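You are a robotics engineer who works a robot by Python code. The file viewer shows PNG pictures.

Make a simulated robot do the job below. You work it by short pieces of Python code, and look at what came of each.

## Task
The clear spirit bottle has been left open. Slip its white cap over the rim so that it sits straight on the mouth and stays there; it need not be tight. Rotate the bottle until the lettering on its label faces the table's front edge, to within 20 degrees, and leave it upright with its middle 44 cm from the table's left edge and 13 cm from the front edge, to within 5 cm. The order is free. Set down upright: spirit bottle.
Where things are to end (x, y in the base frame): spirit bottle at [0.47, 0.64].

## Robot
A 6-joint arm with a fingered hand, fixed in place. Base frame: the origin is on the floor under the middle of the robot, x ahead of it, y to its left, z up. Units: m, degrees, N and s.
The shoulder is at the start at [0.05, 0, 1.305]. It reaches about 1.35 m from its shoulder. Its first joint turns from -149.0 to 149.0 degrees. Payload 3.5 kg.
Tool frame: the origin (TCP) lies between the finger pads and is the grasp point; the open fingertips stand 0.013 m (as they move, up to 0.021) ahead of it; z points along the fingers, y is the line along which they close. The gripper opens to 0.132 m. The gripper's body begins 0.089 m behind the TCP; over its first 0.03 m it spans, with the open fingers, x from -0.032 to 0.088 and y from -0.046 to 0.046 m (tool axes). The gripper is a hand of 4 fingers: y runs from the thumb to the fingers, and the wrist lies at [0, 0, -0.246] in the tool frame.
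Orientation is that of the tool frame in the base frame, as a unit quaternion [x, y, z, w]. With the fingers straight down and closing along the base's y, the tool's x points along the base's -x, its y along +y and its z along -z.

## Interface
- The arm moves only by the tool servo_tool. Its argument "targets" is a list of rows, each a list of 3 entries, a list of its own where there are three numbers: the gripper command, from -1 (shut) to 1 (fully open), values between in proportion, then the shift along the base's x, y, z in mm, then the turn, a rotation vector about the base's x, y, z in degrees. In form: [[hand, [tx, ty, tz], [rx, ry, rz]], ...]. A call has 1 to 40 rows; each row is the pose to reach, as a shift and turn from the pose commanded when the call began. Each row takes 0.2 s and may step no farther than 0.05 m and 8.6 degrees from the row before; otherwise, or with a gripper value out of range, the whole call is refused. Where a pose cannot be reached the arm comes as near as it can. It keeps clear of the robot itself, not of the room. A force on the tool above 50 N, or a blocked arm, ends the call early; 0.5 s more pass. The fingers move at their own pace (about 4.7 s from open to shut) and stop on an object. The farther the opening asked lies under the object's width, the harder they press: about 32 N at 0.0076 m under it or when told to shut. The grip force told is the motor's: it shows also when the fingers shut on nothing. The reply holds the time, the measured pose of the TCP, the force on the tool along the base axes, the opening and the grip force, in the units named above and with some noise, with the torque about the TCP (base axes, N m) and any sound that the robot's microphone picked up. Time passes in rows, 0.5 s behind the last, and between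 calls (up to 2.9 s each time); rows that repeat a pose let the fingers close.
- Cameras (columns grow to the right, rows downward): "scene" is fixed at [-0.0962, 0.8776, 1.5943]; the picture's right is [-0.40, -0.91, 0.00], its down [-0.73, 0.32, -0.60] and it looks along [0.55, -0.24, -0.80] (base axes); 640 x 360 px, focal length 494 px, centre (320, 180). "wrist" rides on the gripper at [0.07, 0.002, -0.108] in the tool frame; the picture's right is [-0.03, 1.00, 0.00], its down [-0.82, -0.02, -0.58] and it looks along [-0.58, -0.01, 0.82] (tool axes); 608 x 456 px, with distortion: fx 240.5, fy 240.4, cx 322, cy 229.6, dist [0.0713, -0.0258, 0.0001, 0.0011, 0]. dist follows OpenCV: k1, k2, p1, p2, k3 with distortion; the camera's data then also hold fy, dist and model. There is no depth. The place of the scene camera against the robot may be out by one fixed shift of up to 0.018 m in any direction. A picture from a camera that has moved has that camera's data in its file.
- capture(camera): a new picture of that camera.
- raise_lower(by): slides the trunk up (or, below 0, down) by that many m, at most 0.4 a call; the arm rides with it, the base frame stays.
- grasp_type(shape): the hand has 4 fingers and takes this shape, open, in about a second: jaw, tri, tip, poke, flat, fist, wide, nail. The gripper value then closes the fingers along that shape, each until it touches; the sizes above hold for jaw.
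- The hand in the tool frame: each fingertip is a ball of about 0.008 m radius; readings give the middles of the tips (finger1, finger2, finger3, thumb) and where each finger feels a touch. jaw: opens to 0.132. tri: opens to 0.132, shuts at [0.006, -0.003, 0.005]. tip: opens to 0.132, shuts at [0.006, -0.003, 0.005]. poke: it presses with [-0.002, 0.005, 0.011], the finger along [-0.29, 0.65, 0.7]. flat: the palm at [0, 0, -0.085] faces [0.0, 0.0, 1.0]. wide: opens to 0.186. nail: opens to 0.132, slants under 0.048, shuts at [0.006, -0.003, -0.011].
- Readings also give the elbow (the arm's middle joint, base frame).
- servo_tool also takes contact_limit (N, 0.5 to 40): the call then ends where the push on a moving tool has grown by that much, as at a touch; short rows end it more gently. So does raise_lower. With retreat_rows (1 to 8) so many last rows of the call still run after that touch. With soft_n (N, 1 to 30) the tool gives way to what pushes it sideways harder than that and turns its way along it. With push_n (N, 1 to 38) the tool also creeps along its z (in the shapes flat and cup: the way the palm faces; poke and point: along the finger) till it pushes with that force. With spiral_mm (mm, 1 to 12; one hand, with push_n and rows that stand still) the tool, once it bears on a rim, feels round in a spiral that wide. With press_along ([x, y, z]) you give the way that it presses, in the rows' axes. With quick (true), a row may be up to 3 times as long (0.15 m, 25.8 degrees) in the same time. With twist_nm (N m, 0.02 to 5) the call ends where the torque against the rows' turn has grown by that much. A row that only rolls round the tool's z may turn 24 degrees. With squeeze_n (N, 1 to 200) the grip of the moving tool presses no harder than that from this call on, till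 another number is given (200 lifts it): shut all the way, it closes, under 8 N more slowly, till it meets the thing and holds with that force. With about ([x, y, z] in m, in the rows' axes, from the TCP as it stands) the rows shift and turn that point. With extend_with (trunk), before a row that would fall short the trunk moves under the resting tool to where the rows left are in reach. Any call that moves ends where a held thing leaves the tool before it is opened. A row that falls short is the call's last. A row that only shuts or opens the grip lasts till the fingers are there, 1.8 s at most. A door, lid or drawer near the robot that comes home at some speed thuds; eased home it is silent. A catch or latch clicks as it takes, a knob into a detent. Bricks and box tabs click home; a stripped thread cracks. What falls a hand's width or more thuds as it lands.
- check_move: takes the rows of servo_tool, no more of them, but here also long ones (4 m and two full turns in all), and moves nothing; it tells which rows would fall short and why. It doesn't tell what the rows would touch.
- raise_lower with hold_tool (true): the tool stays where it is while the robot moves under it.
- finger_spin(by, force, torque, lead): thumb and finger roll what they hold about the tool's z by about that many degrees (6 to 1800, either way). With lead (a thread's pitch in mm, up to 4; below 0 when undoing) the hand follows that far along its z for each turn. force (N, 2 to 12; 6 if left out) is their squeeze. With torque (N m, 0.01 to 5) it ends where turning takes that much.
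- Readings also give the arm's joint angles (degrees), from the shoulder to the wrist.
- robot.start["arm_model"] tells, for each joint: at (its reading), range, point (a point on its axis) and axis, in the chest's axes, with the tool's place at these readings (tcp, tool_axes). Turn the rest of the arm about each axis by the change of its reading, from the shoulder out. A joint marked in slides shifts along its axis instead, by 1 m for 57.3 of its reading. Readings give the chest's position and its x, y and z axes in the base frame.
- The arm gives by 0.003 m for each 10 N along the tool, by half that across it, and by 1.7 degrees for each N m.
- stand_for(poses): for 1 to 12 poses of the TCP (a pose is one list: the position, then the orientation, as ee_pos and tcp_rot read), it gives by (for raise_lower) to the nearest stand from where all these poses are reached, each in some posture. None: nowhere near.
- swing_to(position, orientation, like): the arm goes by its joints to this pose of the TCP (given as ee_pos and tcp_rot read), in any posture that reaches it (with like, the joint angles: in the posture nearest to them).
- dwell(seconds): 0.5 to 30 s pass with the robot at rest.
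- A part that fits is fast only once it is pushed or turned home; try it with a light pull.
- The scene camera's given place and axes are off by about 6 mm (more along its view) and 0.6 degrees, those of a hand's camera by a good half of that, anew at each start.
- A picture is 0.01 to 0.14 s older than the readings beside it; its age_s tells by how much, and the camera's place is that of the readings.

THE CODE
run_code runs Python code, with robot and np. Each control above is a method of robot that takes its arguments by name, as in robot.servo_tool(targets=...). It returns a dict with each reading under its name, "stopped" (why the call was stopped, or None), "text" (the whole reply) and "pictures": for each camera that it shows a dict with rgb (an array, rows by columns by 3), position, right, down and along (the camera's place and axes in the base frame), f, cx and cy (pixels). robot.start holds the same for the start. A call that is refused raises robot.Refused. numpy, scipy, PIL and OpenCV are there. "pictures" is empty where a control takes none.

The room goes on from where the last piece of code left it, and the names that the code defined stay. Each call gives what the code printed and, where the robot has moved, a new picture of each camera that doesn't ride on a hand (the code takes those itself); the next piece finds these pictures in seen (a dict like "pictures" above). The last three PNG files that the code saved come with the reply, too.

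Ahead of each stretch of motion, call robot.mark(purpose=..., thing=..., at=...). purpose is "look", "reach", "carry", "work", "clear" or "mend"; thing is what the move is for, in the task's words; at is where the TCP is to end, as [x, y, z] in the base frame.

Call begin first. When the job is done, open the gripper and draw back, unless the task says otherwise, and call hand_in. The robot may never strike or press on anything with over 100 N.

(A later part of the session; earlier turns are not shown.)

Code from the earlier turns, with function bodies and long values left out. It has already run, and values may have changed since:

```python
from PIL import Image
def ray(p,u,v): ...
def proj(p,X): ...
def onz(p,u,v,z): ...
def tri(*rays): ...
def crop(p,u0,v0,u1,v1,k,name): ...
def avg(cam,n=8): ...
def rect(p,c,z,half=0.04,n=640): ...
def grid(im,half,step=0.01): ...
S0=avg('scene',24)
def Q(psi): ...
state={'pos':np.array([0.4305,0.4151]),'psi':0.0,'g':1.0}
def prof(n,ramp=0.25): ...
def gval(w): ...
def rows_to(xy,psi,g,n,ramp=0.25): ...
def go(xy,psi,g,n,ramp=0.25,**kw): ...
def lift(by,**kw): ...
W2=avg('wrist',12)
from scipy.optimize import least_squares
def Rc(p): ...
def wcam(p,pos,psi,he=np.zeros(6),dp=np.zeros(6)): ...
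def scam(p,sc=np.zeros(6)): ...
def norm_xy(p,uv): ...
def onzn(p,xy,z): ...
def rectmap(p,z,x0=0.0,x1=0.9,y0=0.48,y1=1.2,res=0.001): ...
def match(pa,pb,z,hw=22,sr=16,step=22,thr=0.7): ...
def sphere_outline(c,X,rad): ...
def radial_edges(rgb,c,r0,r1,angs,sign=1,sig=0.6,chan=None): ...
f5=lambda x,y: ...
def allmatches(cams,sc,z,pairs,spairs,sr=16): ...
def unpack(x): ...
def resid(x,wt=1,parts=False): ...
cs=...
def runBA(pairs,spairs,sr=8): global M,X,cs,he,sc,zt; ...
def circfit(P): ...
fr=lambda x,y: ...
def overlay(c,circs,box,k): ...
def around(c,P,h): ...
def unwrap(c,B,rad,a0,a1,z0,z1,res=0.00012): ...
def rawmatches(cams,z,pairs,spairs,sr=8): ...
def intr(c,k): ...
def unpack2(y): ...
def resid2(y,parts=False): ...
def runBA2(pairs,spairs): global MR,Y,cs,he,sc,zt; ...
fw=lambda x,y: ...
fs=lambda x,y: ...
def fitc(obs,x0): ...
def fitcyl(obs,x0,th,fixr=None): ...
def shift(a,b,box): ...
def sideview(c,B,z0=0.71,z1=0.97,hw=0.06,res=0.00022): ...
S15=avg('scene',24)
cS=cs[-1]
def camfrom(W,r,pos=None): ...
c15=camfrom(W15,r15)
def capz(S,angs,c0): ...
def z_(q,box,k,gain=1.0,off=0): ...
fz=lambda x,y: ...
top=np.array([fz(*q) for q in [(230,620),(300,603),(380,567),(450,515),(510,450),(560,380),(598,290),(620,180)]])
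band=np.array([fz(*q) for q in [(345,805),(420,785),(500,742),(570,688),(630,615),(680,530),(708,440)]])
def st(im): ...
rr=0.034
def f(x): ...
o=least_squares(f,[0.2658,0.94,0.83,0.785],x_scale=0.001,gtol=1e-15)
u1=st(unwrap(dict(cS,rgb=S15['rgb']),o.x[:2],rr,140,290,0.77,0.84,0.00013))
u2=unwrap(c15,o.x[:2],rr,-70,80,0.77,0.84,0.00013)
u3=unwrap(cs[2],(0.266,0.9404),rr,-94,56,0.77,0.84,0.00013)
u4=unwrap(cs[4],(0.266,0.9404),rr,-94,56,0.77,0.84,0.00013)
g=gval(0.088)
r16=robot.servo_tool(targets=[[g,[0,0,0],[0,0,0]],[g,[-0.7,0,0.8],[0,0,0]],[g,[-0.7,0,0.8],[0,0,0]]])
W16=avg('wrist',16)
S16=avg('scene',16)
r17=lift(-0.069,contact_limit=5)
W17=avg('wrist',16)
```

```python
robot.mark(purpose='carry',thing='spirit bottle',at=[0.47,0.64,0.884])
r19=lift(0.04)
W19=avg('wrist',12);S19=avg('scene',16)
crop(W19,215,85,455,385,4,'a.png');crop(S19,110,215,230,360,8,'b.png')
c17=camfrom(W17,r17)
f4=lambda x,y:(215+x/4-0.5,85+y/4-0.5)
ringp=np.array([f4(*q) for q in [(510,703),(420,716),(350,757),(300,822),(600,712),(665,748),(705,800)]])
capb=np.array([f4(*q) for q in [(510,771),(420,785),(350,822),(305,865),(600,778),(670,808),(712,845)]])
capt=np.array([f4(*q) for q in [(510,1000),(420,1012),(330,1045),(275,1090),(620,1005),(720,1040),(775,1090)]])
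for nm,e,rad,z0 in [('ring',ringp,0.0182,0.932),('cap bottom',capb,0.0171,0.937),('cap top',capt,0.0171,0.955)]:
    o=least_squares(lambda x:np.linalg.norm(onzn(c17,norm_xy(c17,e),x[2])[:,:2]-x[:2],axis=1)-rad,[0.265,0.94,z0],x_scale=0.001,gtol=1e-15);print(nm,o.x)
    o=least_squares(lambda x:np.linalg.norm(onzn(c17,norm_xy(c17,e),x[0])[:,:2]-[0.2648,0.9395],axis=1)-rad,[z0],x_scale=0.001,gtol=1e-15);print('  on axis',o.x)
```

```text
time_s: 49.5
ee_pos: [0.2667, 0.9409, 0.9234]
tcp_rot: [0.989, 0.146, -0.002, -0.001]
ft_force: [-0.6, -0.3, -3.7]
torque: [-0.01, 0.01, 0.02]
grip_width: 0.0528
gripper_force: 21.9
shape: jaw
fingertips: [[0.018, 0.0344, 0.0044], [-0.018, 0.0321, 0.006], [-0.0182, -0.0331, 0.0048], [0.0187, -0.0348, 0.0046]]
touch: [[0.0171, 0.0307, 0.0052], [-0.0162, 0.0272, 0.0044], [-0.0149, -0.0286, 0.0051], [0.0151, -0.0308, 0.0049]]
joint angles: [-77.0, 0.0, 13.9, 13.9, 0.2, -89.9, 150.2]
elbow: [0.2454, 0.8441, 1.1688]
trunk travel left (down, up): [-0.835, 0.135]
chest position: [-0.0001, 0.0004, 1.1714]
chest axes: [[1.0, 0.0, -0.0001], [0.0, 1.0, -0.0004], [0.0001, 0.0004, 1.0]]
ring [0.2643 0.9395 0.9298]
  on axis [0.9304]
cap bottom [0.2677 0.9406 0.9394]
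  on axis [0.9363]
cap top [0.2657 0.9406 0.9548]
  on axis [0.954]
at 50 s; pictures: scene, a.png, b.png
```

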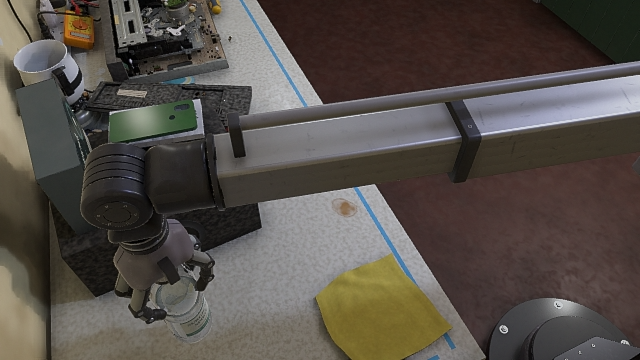

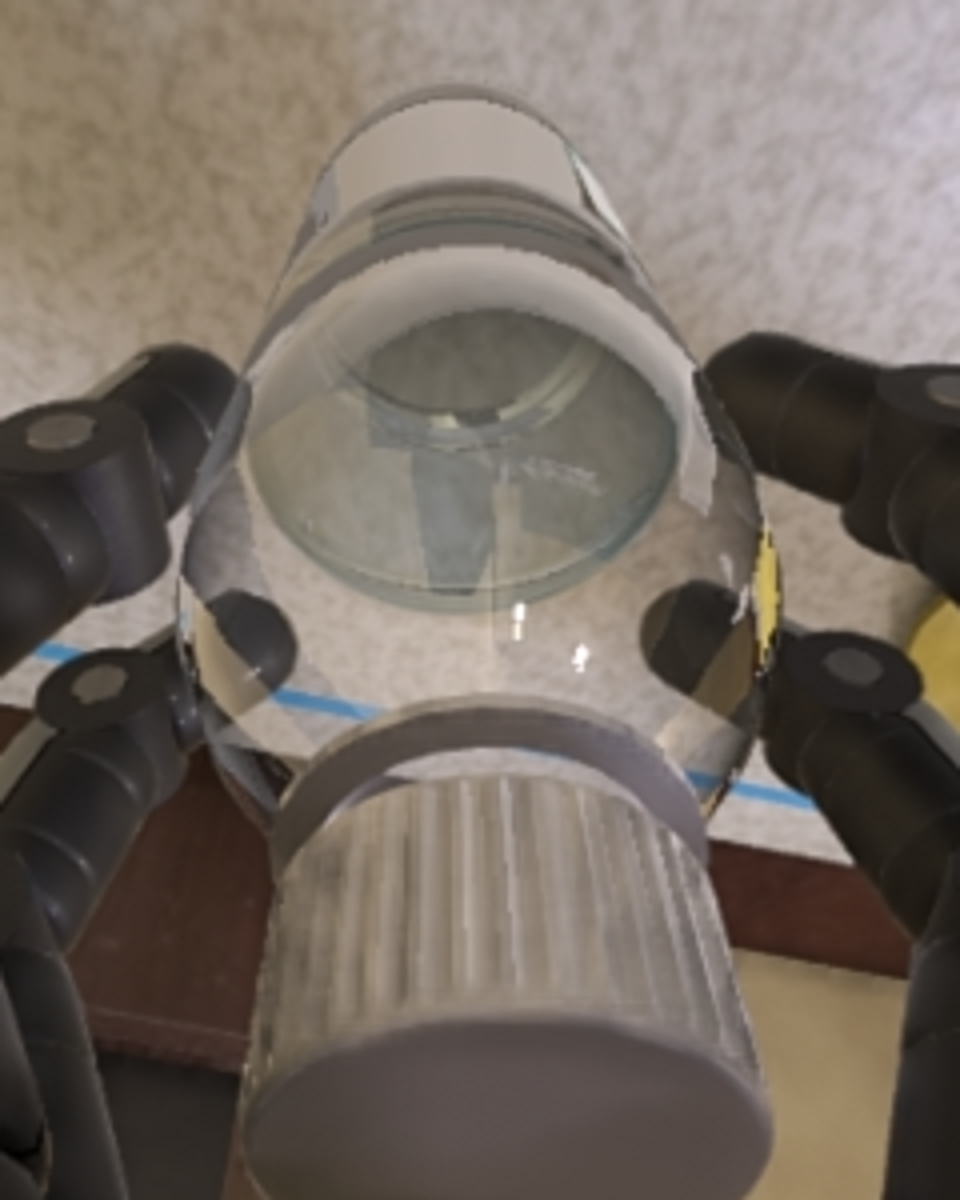

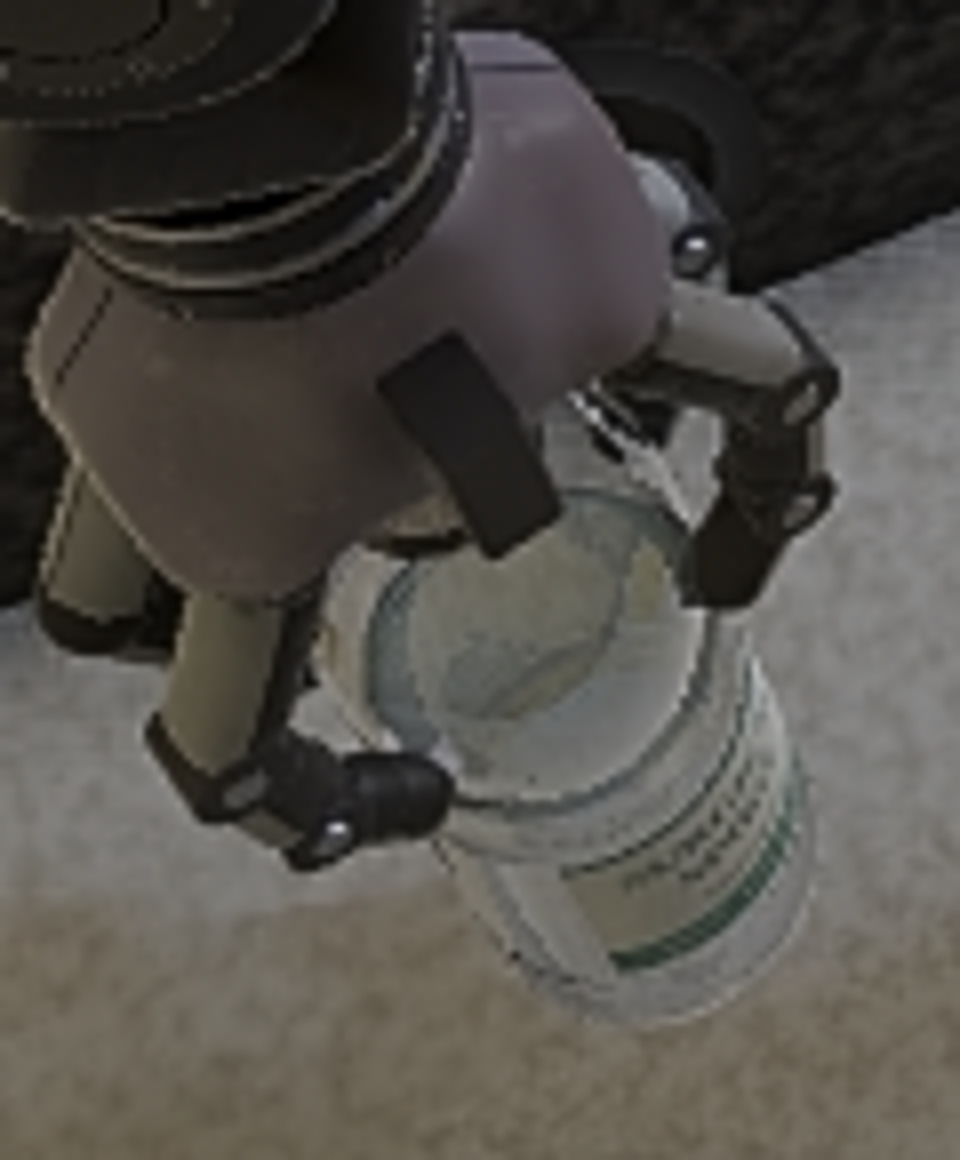

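```python
P0=np.array([0.2655,0.9408]);P1=np.array([0.27,0.63]);P2=np.array([0.47,0.64])
tt=np.linspace(0,1,500)[:,None];C=(1-tt)**2*P0+2*tt*(1-tt)*P1+tt**2*P2
L=np.r_[0,np.cumsum(np.linalg.norm(np.diff(C,axis=0),axis=1))]
print('len',L[-1],'clear',np.linalg.norm(C-[0.427,0.766],axis=1).min())
rows=[]
for k in prof(20,0.3):
    p=np.array([np.interp(k*L[-1],L,C[:,i]) for i in (0,1)]);d=(p-P0)*1000
    rows.append([-1,[float(d[0]),float(d[1]),0.0],[0,0,float(39*k)]])
t=robot.check_move(targets=rows)['text'];print(t);assert t.startswith('every')
r20=robot.servo_tool(targets=rows);print(r20['text'])
W20=avg('wrist',8)
assert r20['stopped'] is None and abs(r20['grip_width']-0.0528)<0.003
r21=lift(-0.043,contact_limit=3.5)
W21=avg('wrist',12);S21=avg('scene',24)
crop(W21,215,85,455,385,4,'a.png');crop(S21,255,80,375,210,8,'b.png')
```

```text
len 0.41483500530043804 clear 0.11881256343079323
every row is in reach
fingertips at the last pose, as now bent (base frame): [[0.509, 0.635, 0.918], [0.486, 0.607, 0.918], [0.433, 0.644, 0.918], [0.452, 0.676, 0.918]]
time_s: 54.3
ee_pos: [0.4703, 0.6394, 0.9245]
tcp_rot: [0.884, 0.468, -0.003, -0.001]
ft_force: [-0.4, -0.3, -3.6]
torque: [-0.02, 0.0, 0.01]
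grip_width: 0.0527
gripper_force: 22.5
shape: jaw
fingertips: [[0.018, 0.0344, 0.0044], [-0.018, 0.0321, 0.006], [-0.0182, -0.0331, 0.0048], [0.0187, -0.0348, 0.0046]]
touch: [[0.0173, 0.031, 0.0049], [-0.0169, 0.0286, 0.0045], [-0.015, -0.0291, 0.0045], [0.0159, -0.0312, 0.0054]]
joint angles: [-56.6, 0.0, 8.2, 8.2, 0.3, -90.2, 90.8]
elbow: [0.4167, 0.5567, 1.1733]
joints allow a turn about the tool's z of: [80.0, -260.0]
trunk travel left (down, up): [-0.835, 0.135]
chest position: [0.0, 0.0002, 1.1714]
chest axes: [[1.0, 0.0, -0.0002], [0.0, 1.0, -0.0002], [0.0002, 0.0002, 1.0]]
time_s: 57.7
ee_pos: [0.4702, 0.6396, 0.8824]
tcp_rot: [0.884, 0.468, -0.003, -0.001]
ft_force: [0.1, -0.7, -4.4]
torque: [0.02, -0.05, 0.01]
grip_width: 0.0527
gripper_force: 22.0
shape: jaw
fingertips: [[0.018, 0.0344, 0.0044], [-0.018, 0.0321, 0.006], [-0.0182, -0.0331, 0.0048], [0.0187, -0.0348, 0.0046]]
touch: [[0.0172, 0.031, 0.0044], [-0.0153, 0.0295, 0.0059], [-0.0148, -0.0291, 0.005], [0.0159, -0.0317, 0.0055]]
joint angles: [-56.6, 0.0, 8.2, 8.2, 0.3, -90.2, 90.8]
elbow: [0.4158, 0.556, 1.1283]
trunk travel left (down, up): [-0.794, 0.176]
chest position: [0.0005, -0.0002, 1.1297]
chest axes: [[1.0, 0.0, -0.0001], [0.0, 1.0, -0.0001], [0.0001, 0.0001, 1.0]]
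stopped: the force on the tool changed by as much as was asked; the commanded pose is now the measured one
at 58 s; pictures: scene, a.png, b.png
```

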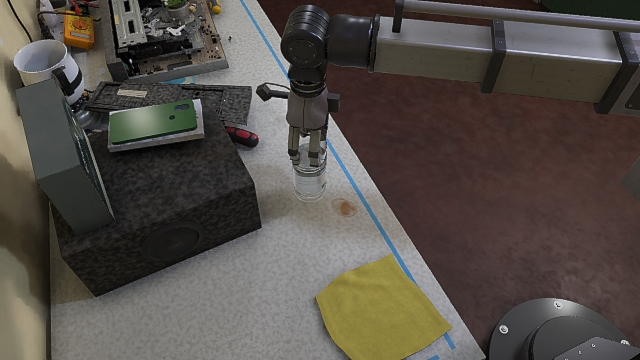

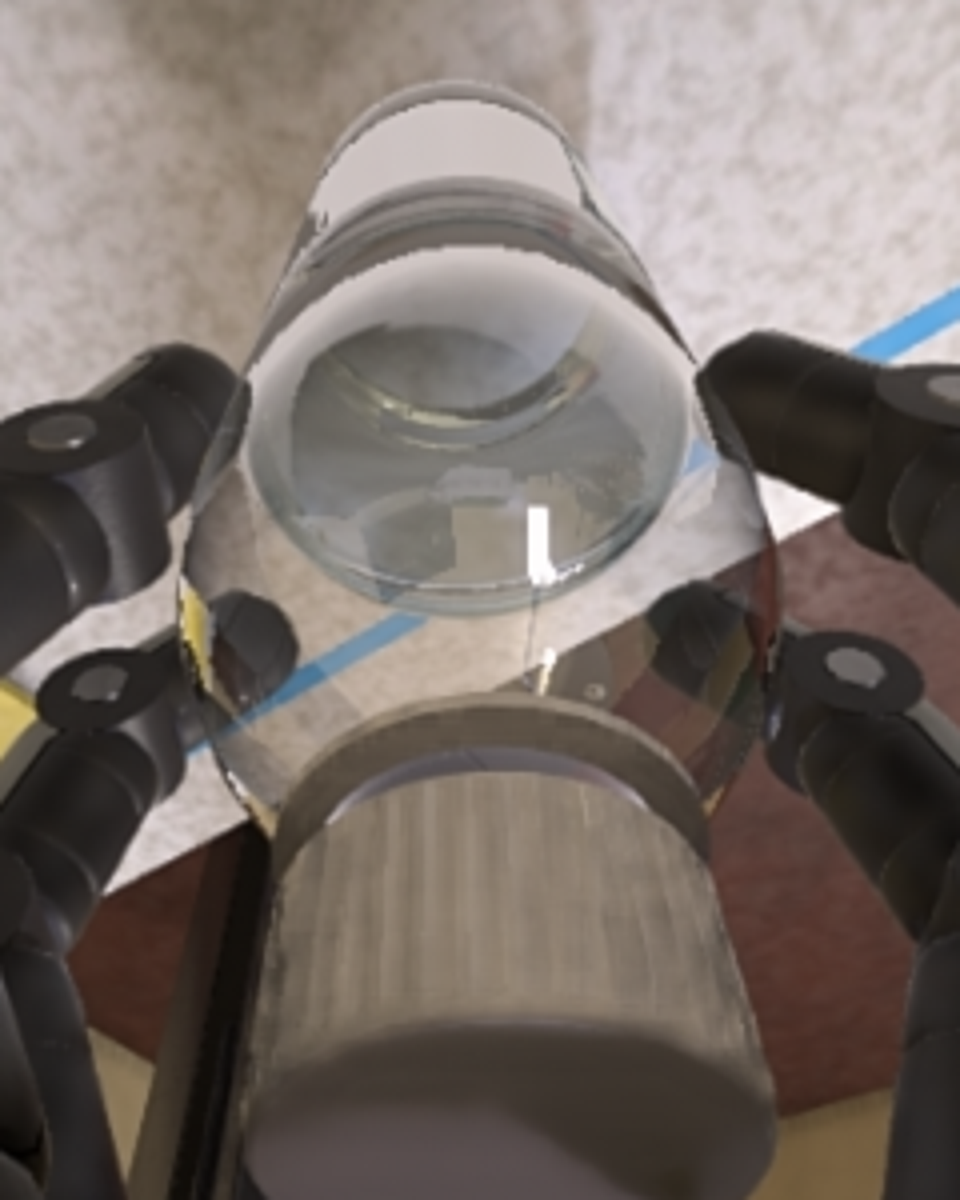

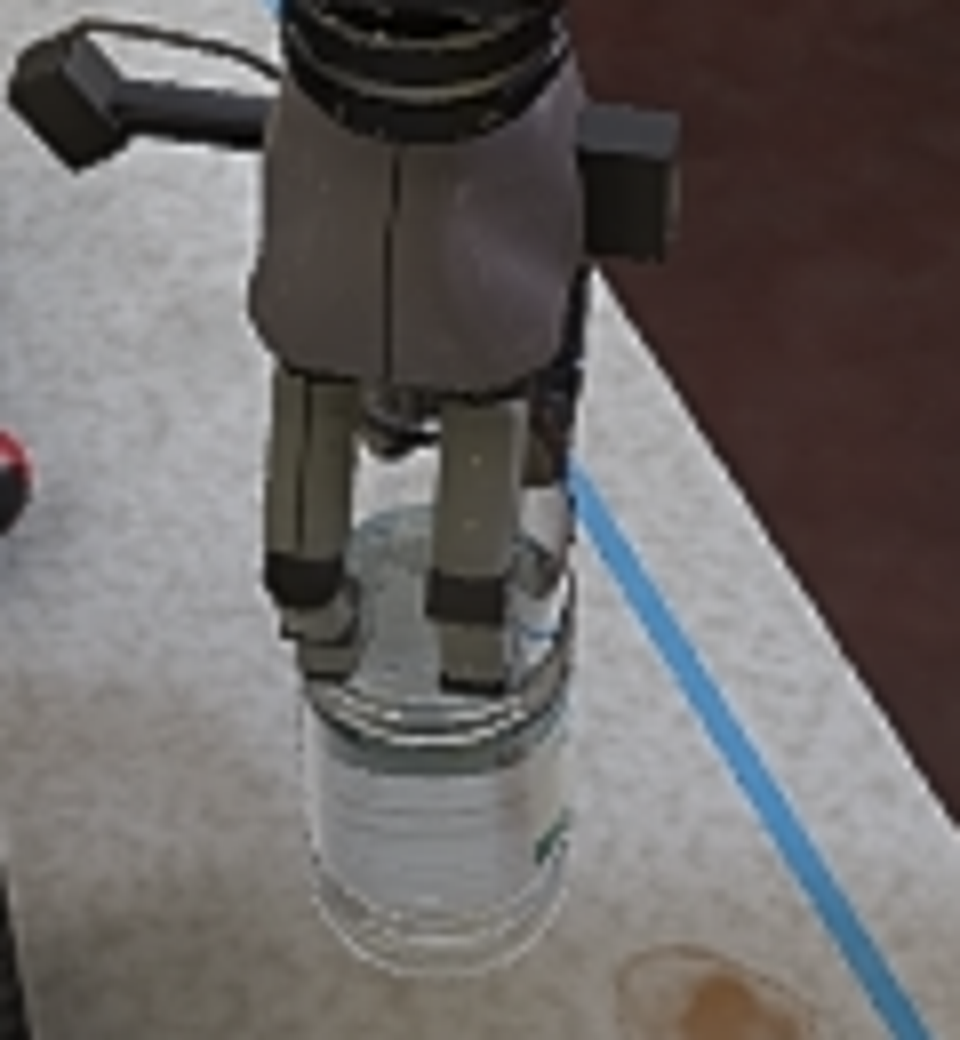

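```python
r22=lift(-0.001)
robot.mark(purpose='clear',thing='spirit bottle',at=[0.43,0.41,1.0])
g=gval(0.095)
r23=robot.servo_tool(targets=[[g,[0,0,0],[0,0,0]]]);print(r23['text'])
W23=avg('wrist',12)
assert r23['grip_width']>0.085
r24=lift(0.125)
S24=avg('scene',16);W24=avg('wrist',12)
crop(W23,215,85,455,385,4,'a.png');crop(S24,255,80,375,210,8,'b.png')
```

```text
time_s: 58.5
ee_pos: [0.4703, 0.6397, 0.8823]
tcp_rot: [0.884, 0.468, -0.003, -0.001]
ft_force: [-0.3, -0.4, -3.1]
torque: [-0.01, 0.02, 0.0]
grip_width: 0.0527
gripper_force: 21.9
shape: jaw
fingertips: [[0.018, 0.0344, 0.0044], [-0.018, 0.0321, 0.006], [-0.0182, -0.0331, 0.0048], [0.0187, -0.0348, 0.0046]]
touch: [[0.0171, 0.0306, 0.0044], [-0.0166, 0.029, 0.0053], [-0.015, -0.0292, 0.0045], [0.016, -0.0314, 0.0054]]
joint angles: [-56.6, 0.0, 8.2, 8.2, 0.3, -90.2, 90.8]
elbow: [0.4158, 0.556, 1.1283]
trunk travel left (down, up): [-0.793, 0.177]
chest position: [0.0006, -0.0001, 1.1298]
chest axes: [[1.0, 0.0, -0.0001], [0.0, 1.0, -0.0002], [0.0001, 0.0002, 1.0]]
time_s: 60.5
ee_pos: [0.4708, 0.6396, 0.8819]
tcp_rot: [0.884, 0.468, -0.003, -0.001]
ft_force: [1.0, -0.1, 0.3]
mean force: [0.04, -0.21, 1.24]
torque: [0.03, 0.01, -0.02]
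grip_width: 0.094
gripper_force: 0.0
shape: jaw
fingertips: [[0.0179, 0.0554, 0.0058], [-0.0185, 0.0556, 0.0054], [-0.0183, -0.0545, 0.0041], [0.0172, -0.0558, 0.0047]]
joint angles: [-56.6, 0.0, 8.2, 8.2, 0.3, -90.2, 90.8]
elbow: [0.4204, 0.5542, 1.1262]
joints allow a turn about the tool's z of: [80.0, -260.0]
trunk travel left (down, up): [-0.793, 0.177]
chest position: [-0.0004, 0.0006, 1.1282]
chest axes: [[1.0, 0.0, 0.0], [0.0, 1.0, 0.0], [0.0, 0.0, 1.0]]
time_s: 62.3
ee_pos: [0.4702, 0.6392, 1.007]
tcp_rot: [0.884, 0.468, -0.003, -0.001]
ft_force: [0.0, 0.3, 0.9]
torque: [0.01, 0.0, 0.0]
grip_width: 0.094
gripper_force: 0.0
shape: jaw
fingertips: [[0.0179, 0.0554, 0.0058], [-0.0185, 0.0556, 0.0054], [-0.0183, -0.0545, 0.0041], [0.0172, -0.0558, 0.0047]]
joint angles: [-56.6, 0.0, 8.2, 8.2, 0.3, -90.2, 90.8]
elbow: [0.4183, 0.554, 1.2521]
trunk travel left (down, up): [-0.918, 0.052]
chest position: [-0.0002, -0.0012, 1.2532]
chest axes: [[1.0, 0.0, 0.0001], [0.0, 1.0, 0.0002], [-0.0001, -0.0002, 1.0]]
at 62 s; pictures: scene, a.png, b.png
```

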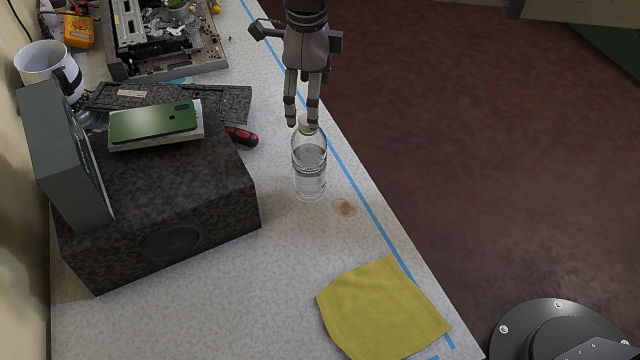

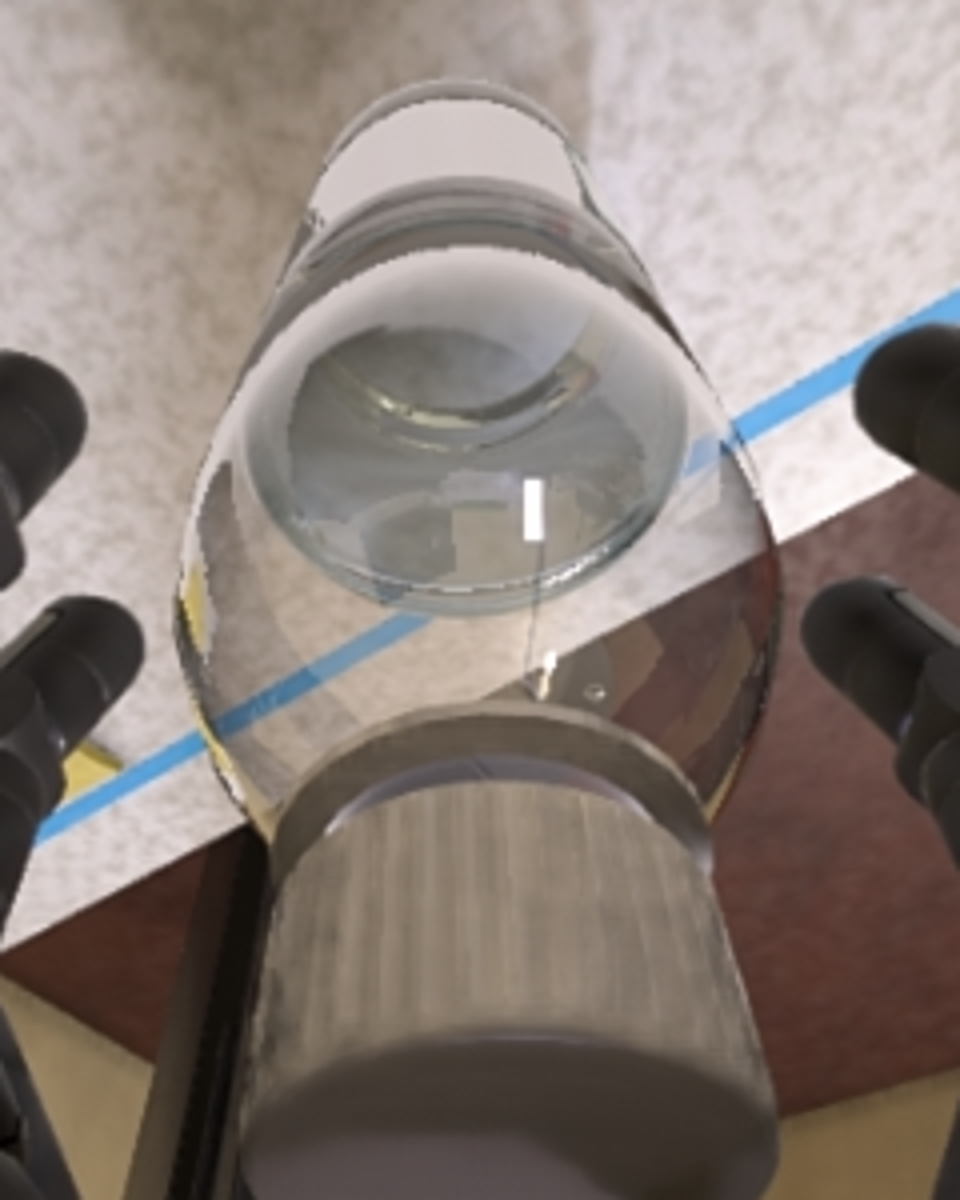

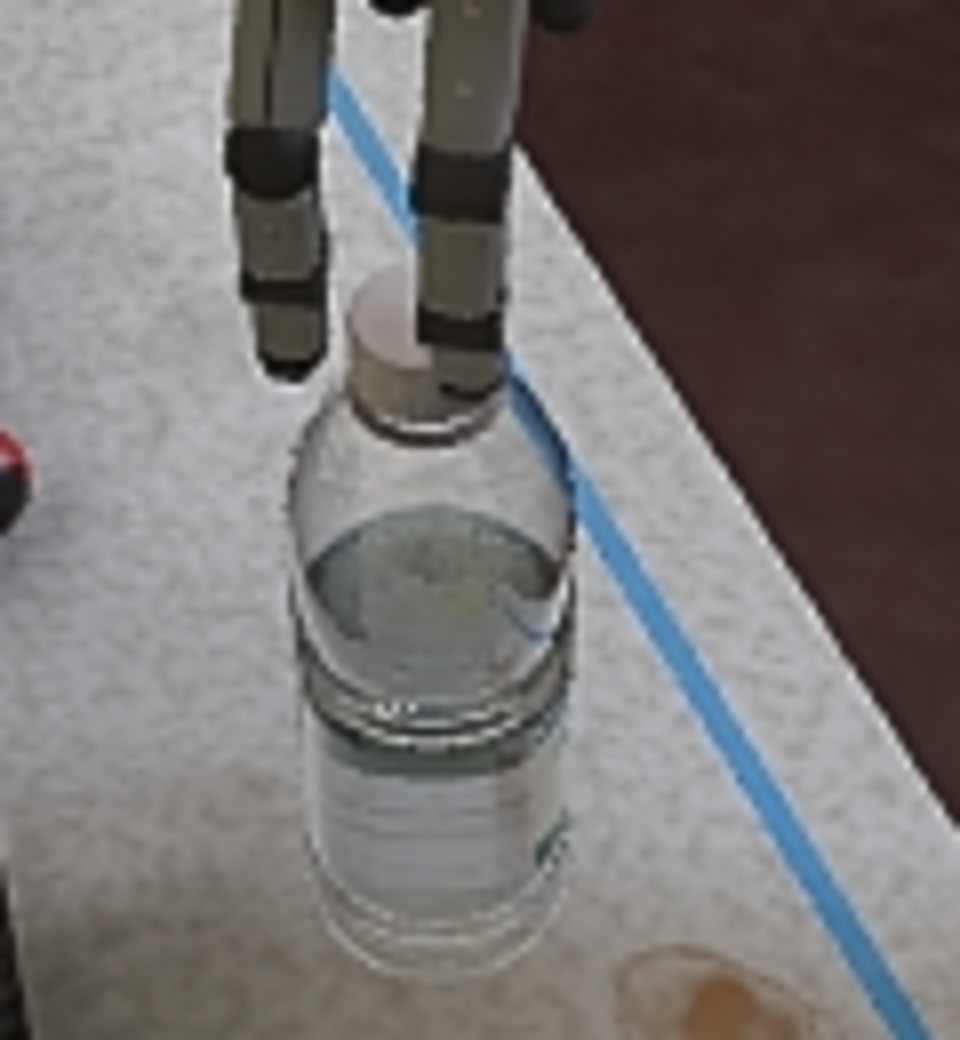

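```python
state.update(pos=np.array([0.47,0.64]),psi=-124.2)
t=robot.check_move(targets=rows_to([0.42,0.40],-190,1,12))['text'];print(t);assert t.startswith('every')
r25=go([0.42,0.40],-190,1,12)
W25=avg('wrist',16);S25=avg('scene',24)
c25=camfrom(W25,r25)
crop(W25,0,0,608,456,2,'a.png');crop(S25,275,105,345,210,10,'b.png')
Bf=np.array([0.4703,0.6396])
u=unwrap(c25,Bf,0.033,-170,0,0.765,0.845,0.0001)
sv=sideview(c25,Bf,res=0.26/u.shape[0])
Image.fromarray(np.hstack([u[:min(len(u),len(sv))],sv[:min(len(u),len(sv))]])).save('c.png')
```

```text
every row is in reach
fingertips at the last pose, as now bent (base frame): [[0.429, 0.343, 1.002], [0.393, 0.349, 1.002], [0.412, 0.457, 1.002], [0.448, 0.451, 1.002]]
time_s: 64.9
ee_pos: [0.4201, 0.3993, 1.0067]
tcp_rot: [0.996, -0.087, -0.001, -0.004]
ft_force: [-0.2, 0.8, 0.0]
torque: [-0.01, -0.02, -0.06]
grip_width: 0.132
gripper_force: 0.0
shape: jaw
fingertips: [[0.0183, 0.0742, 0.0059], [-0.018, 0.0738, 0.0054], [-0.0182, -0.0741, 0.0042], [0.0186, -0.0746, 0.0058]]
joint angles: [-47.0, 0.0, 1.9, 1.8, 0.4, -89.7, 146.8]
elbow: [0.3532, 0.3226, 1.2508]
joints allow a turn about the tool's z of: [20.0, -320.0]
trunk travel left (down, up): [-0.918, 0.052]
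chest position: [-0.0006, -0.0002, 1.2528]
chest axes: [[1.0, 0.0, 0.0], [0.0, 1.0, 0.0001], [0.0, -0.0001, 1.0]]
at 65 s; pictures: scene, a.png, b.png, c.png
```

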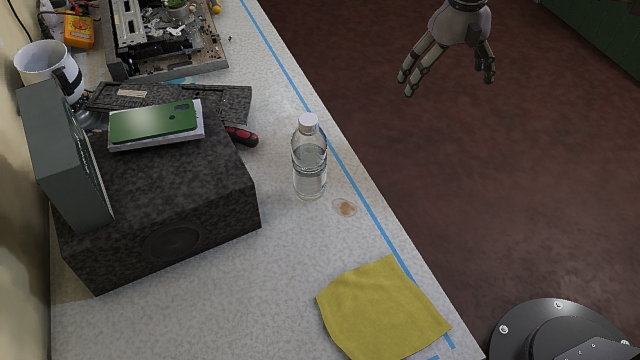

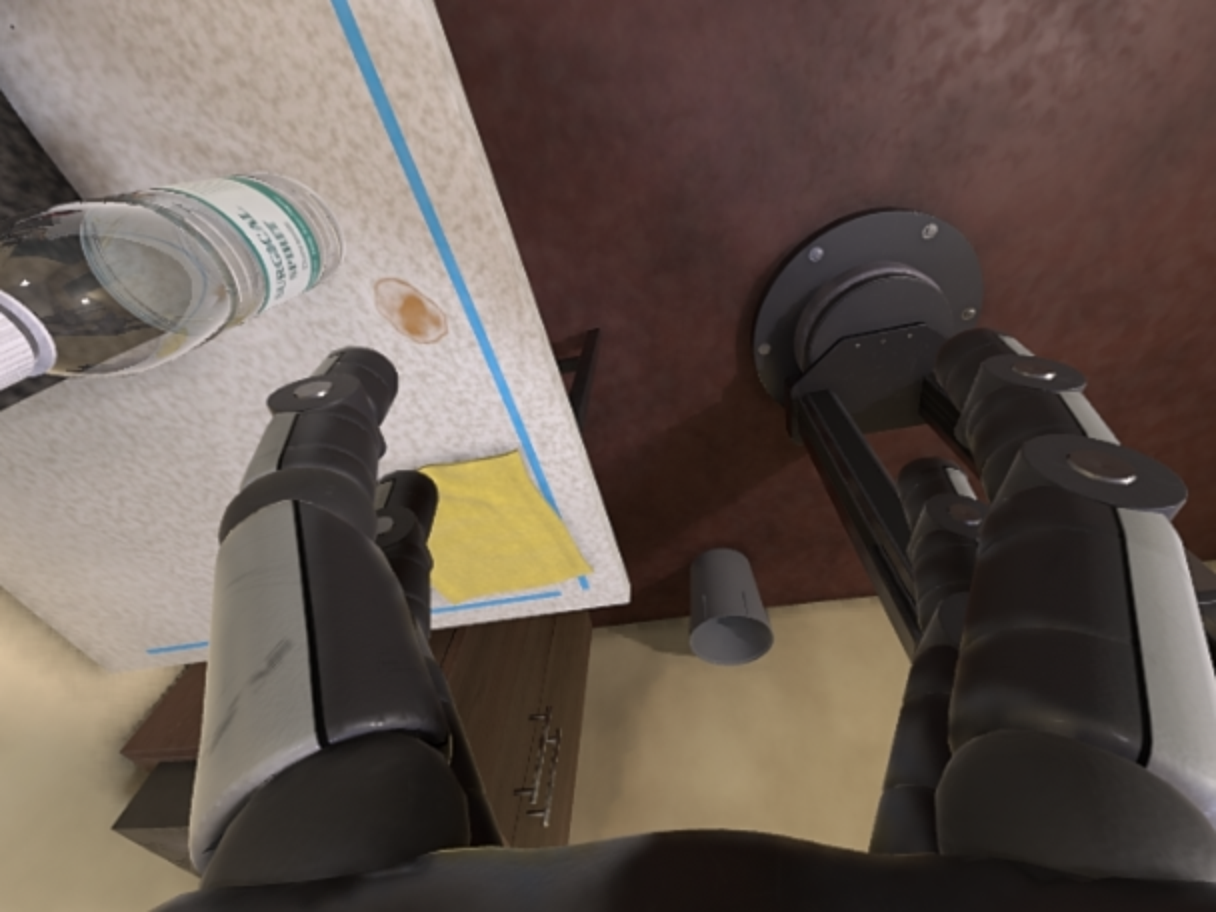

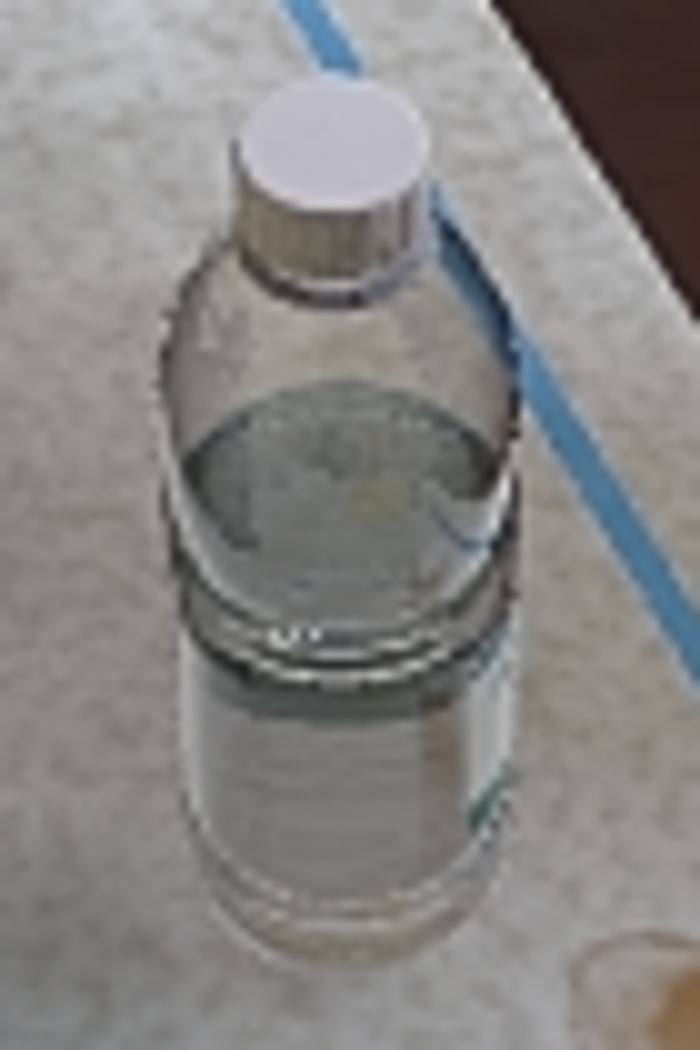

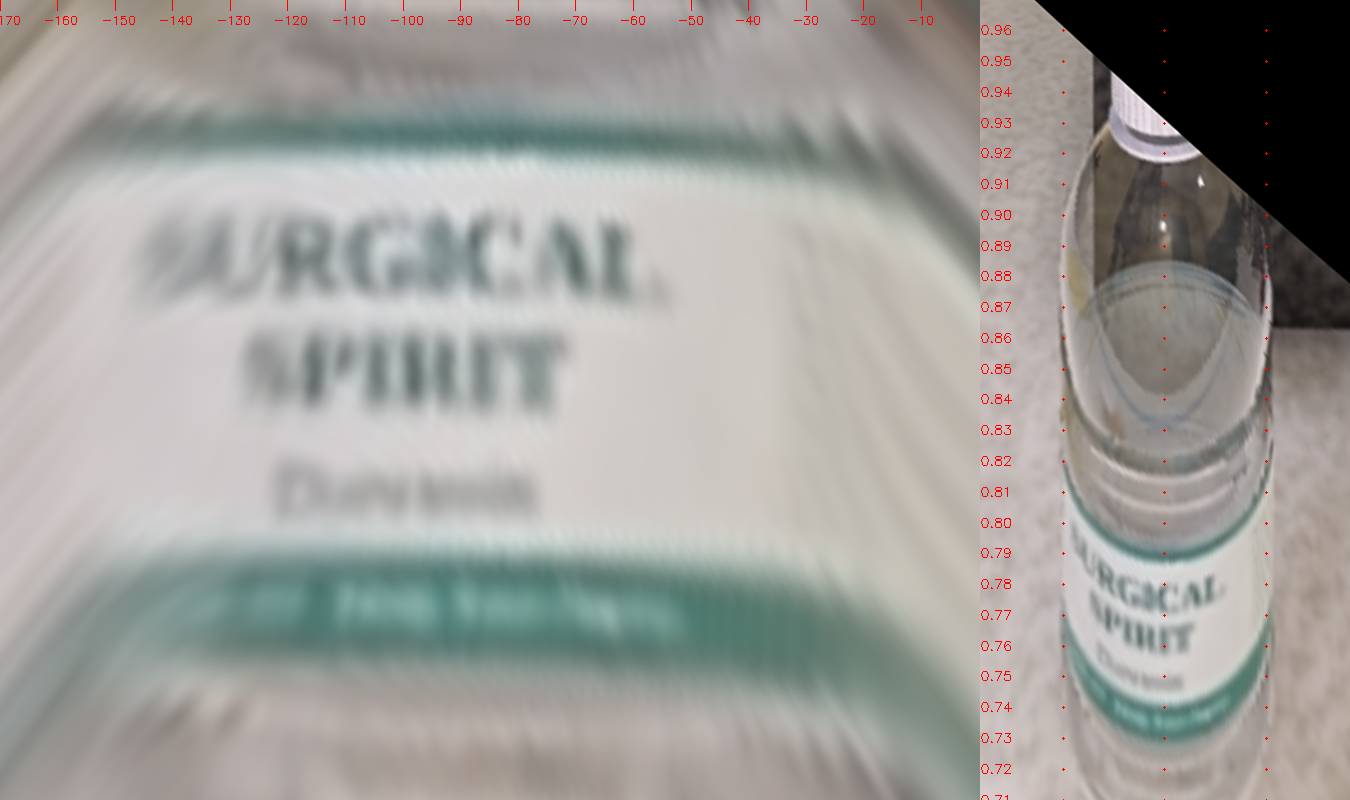

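```python
e=radial_edges(S25['rgb'],(275+33.4-0.5,105+14.2-0.5),5,12,np.arange(30,200,10),-1)
P=onz(cS,275+33.4-0.5,105+14.2-0.5,0.9545);print('cap top centre',P,'from left edge',P[0]-0.03,'from front edge',P[1]-0.51)
d=np.abs(S25['rgb'].astype(float)-S0['rgb']).max(2)
Image.fromarray(np.clip(d*4,0,255).astype(np.uint8)).resize((1280,720)).save('a.png')
```

```text
cap top centre [0.4714 0.6406 0.9545] from left edge 0.44138683851983973 from front edge 0.13055840609754954
at 65 s; pictures: a.png
```

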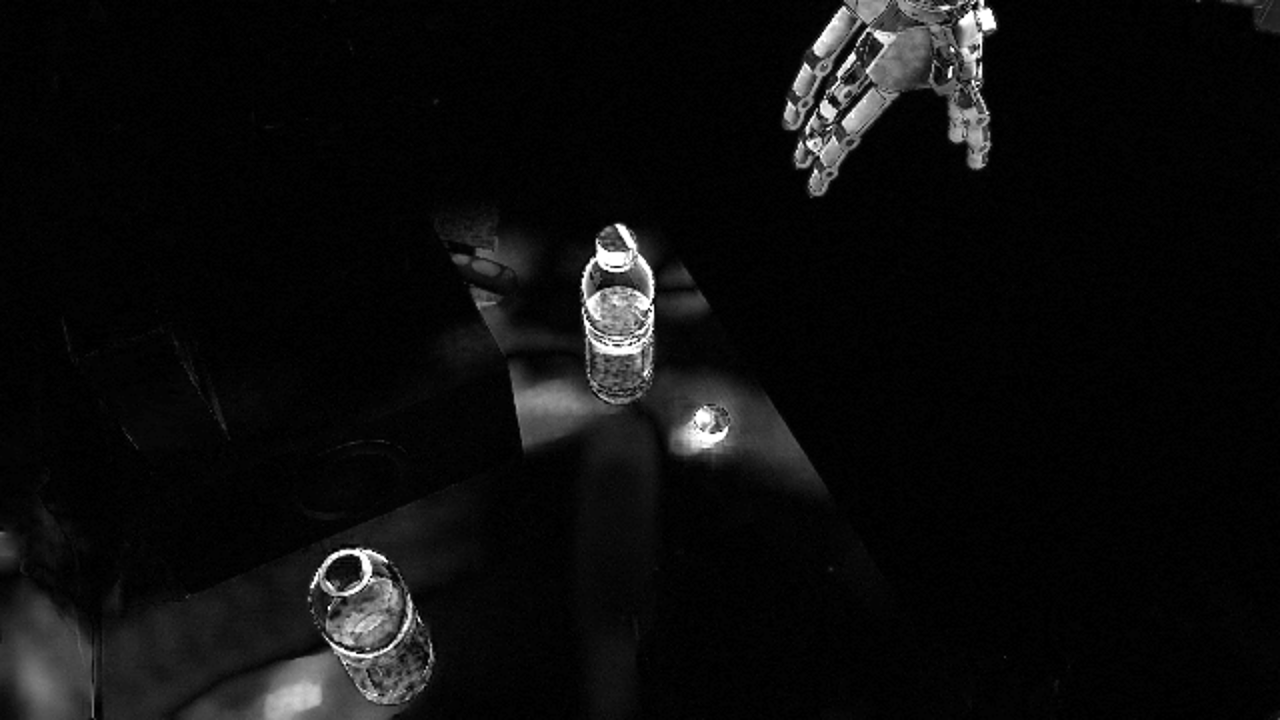

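Request:
hand_in()

```text
Handed in.
```

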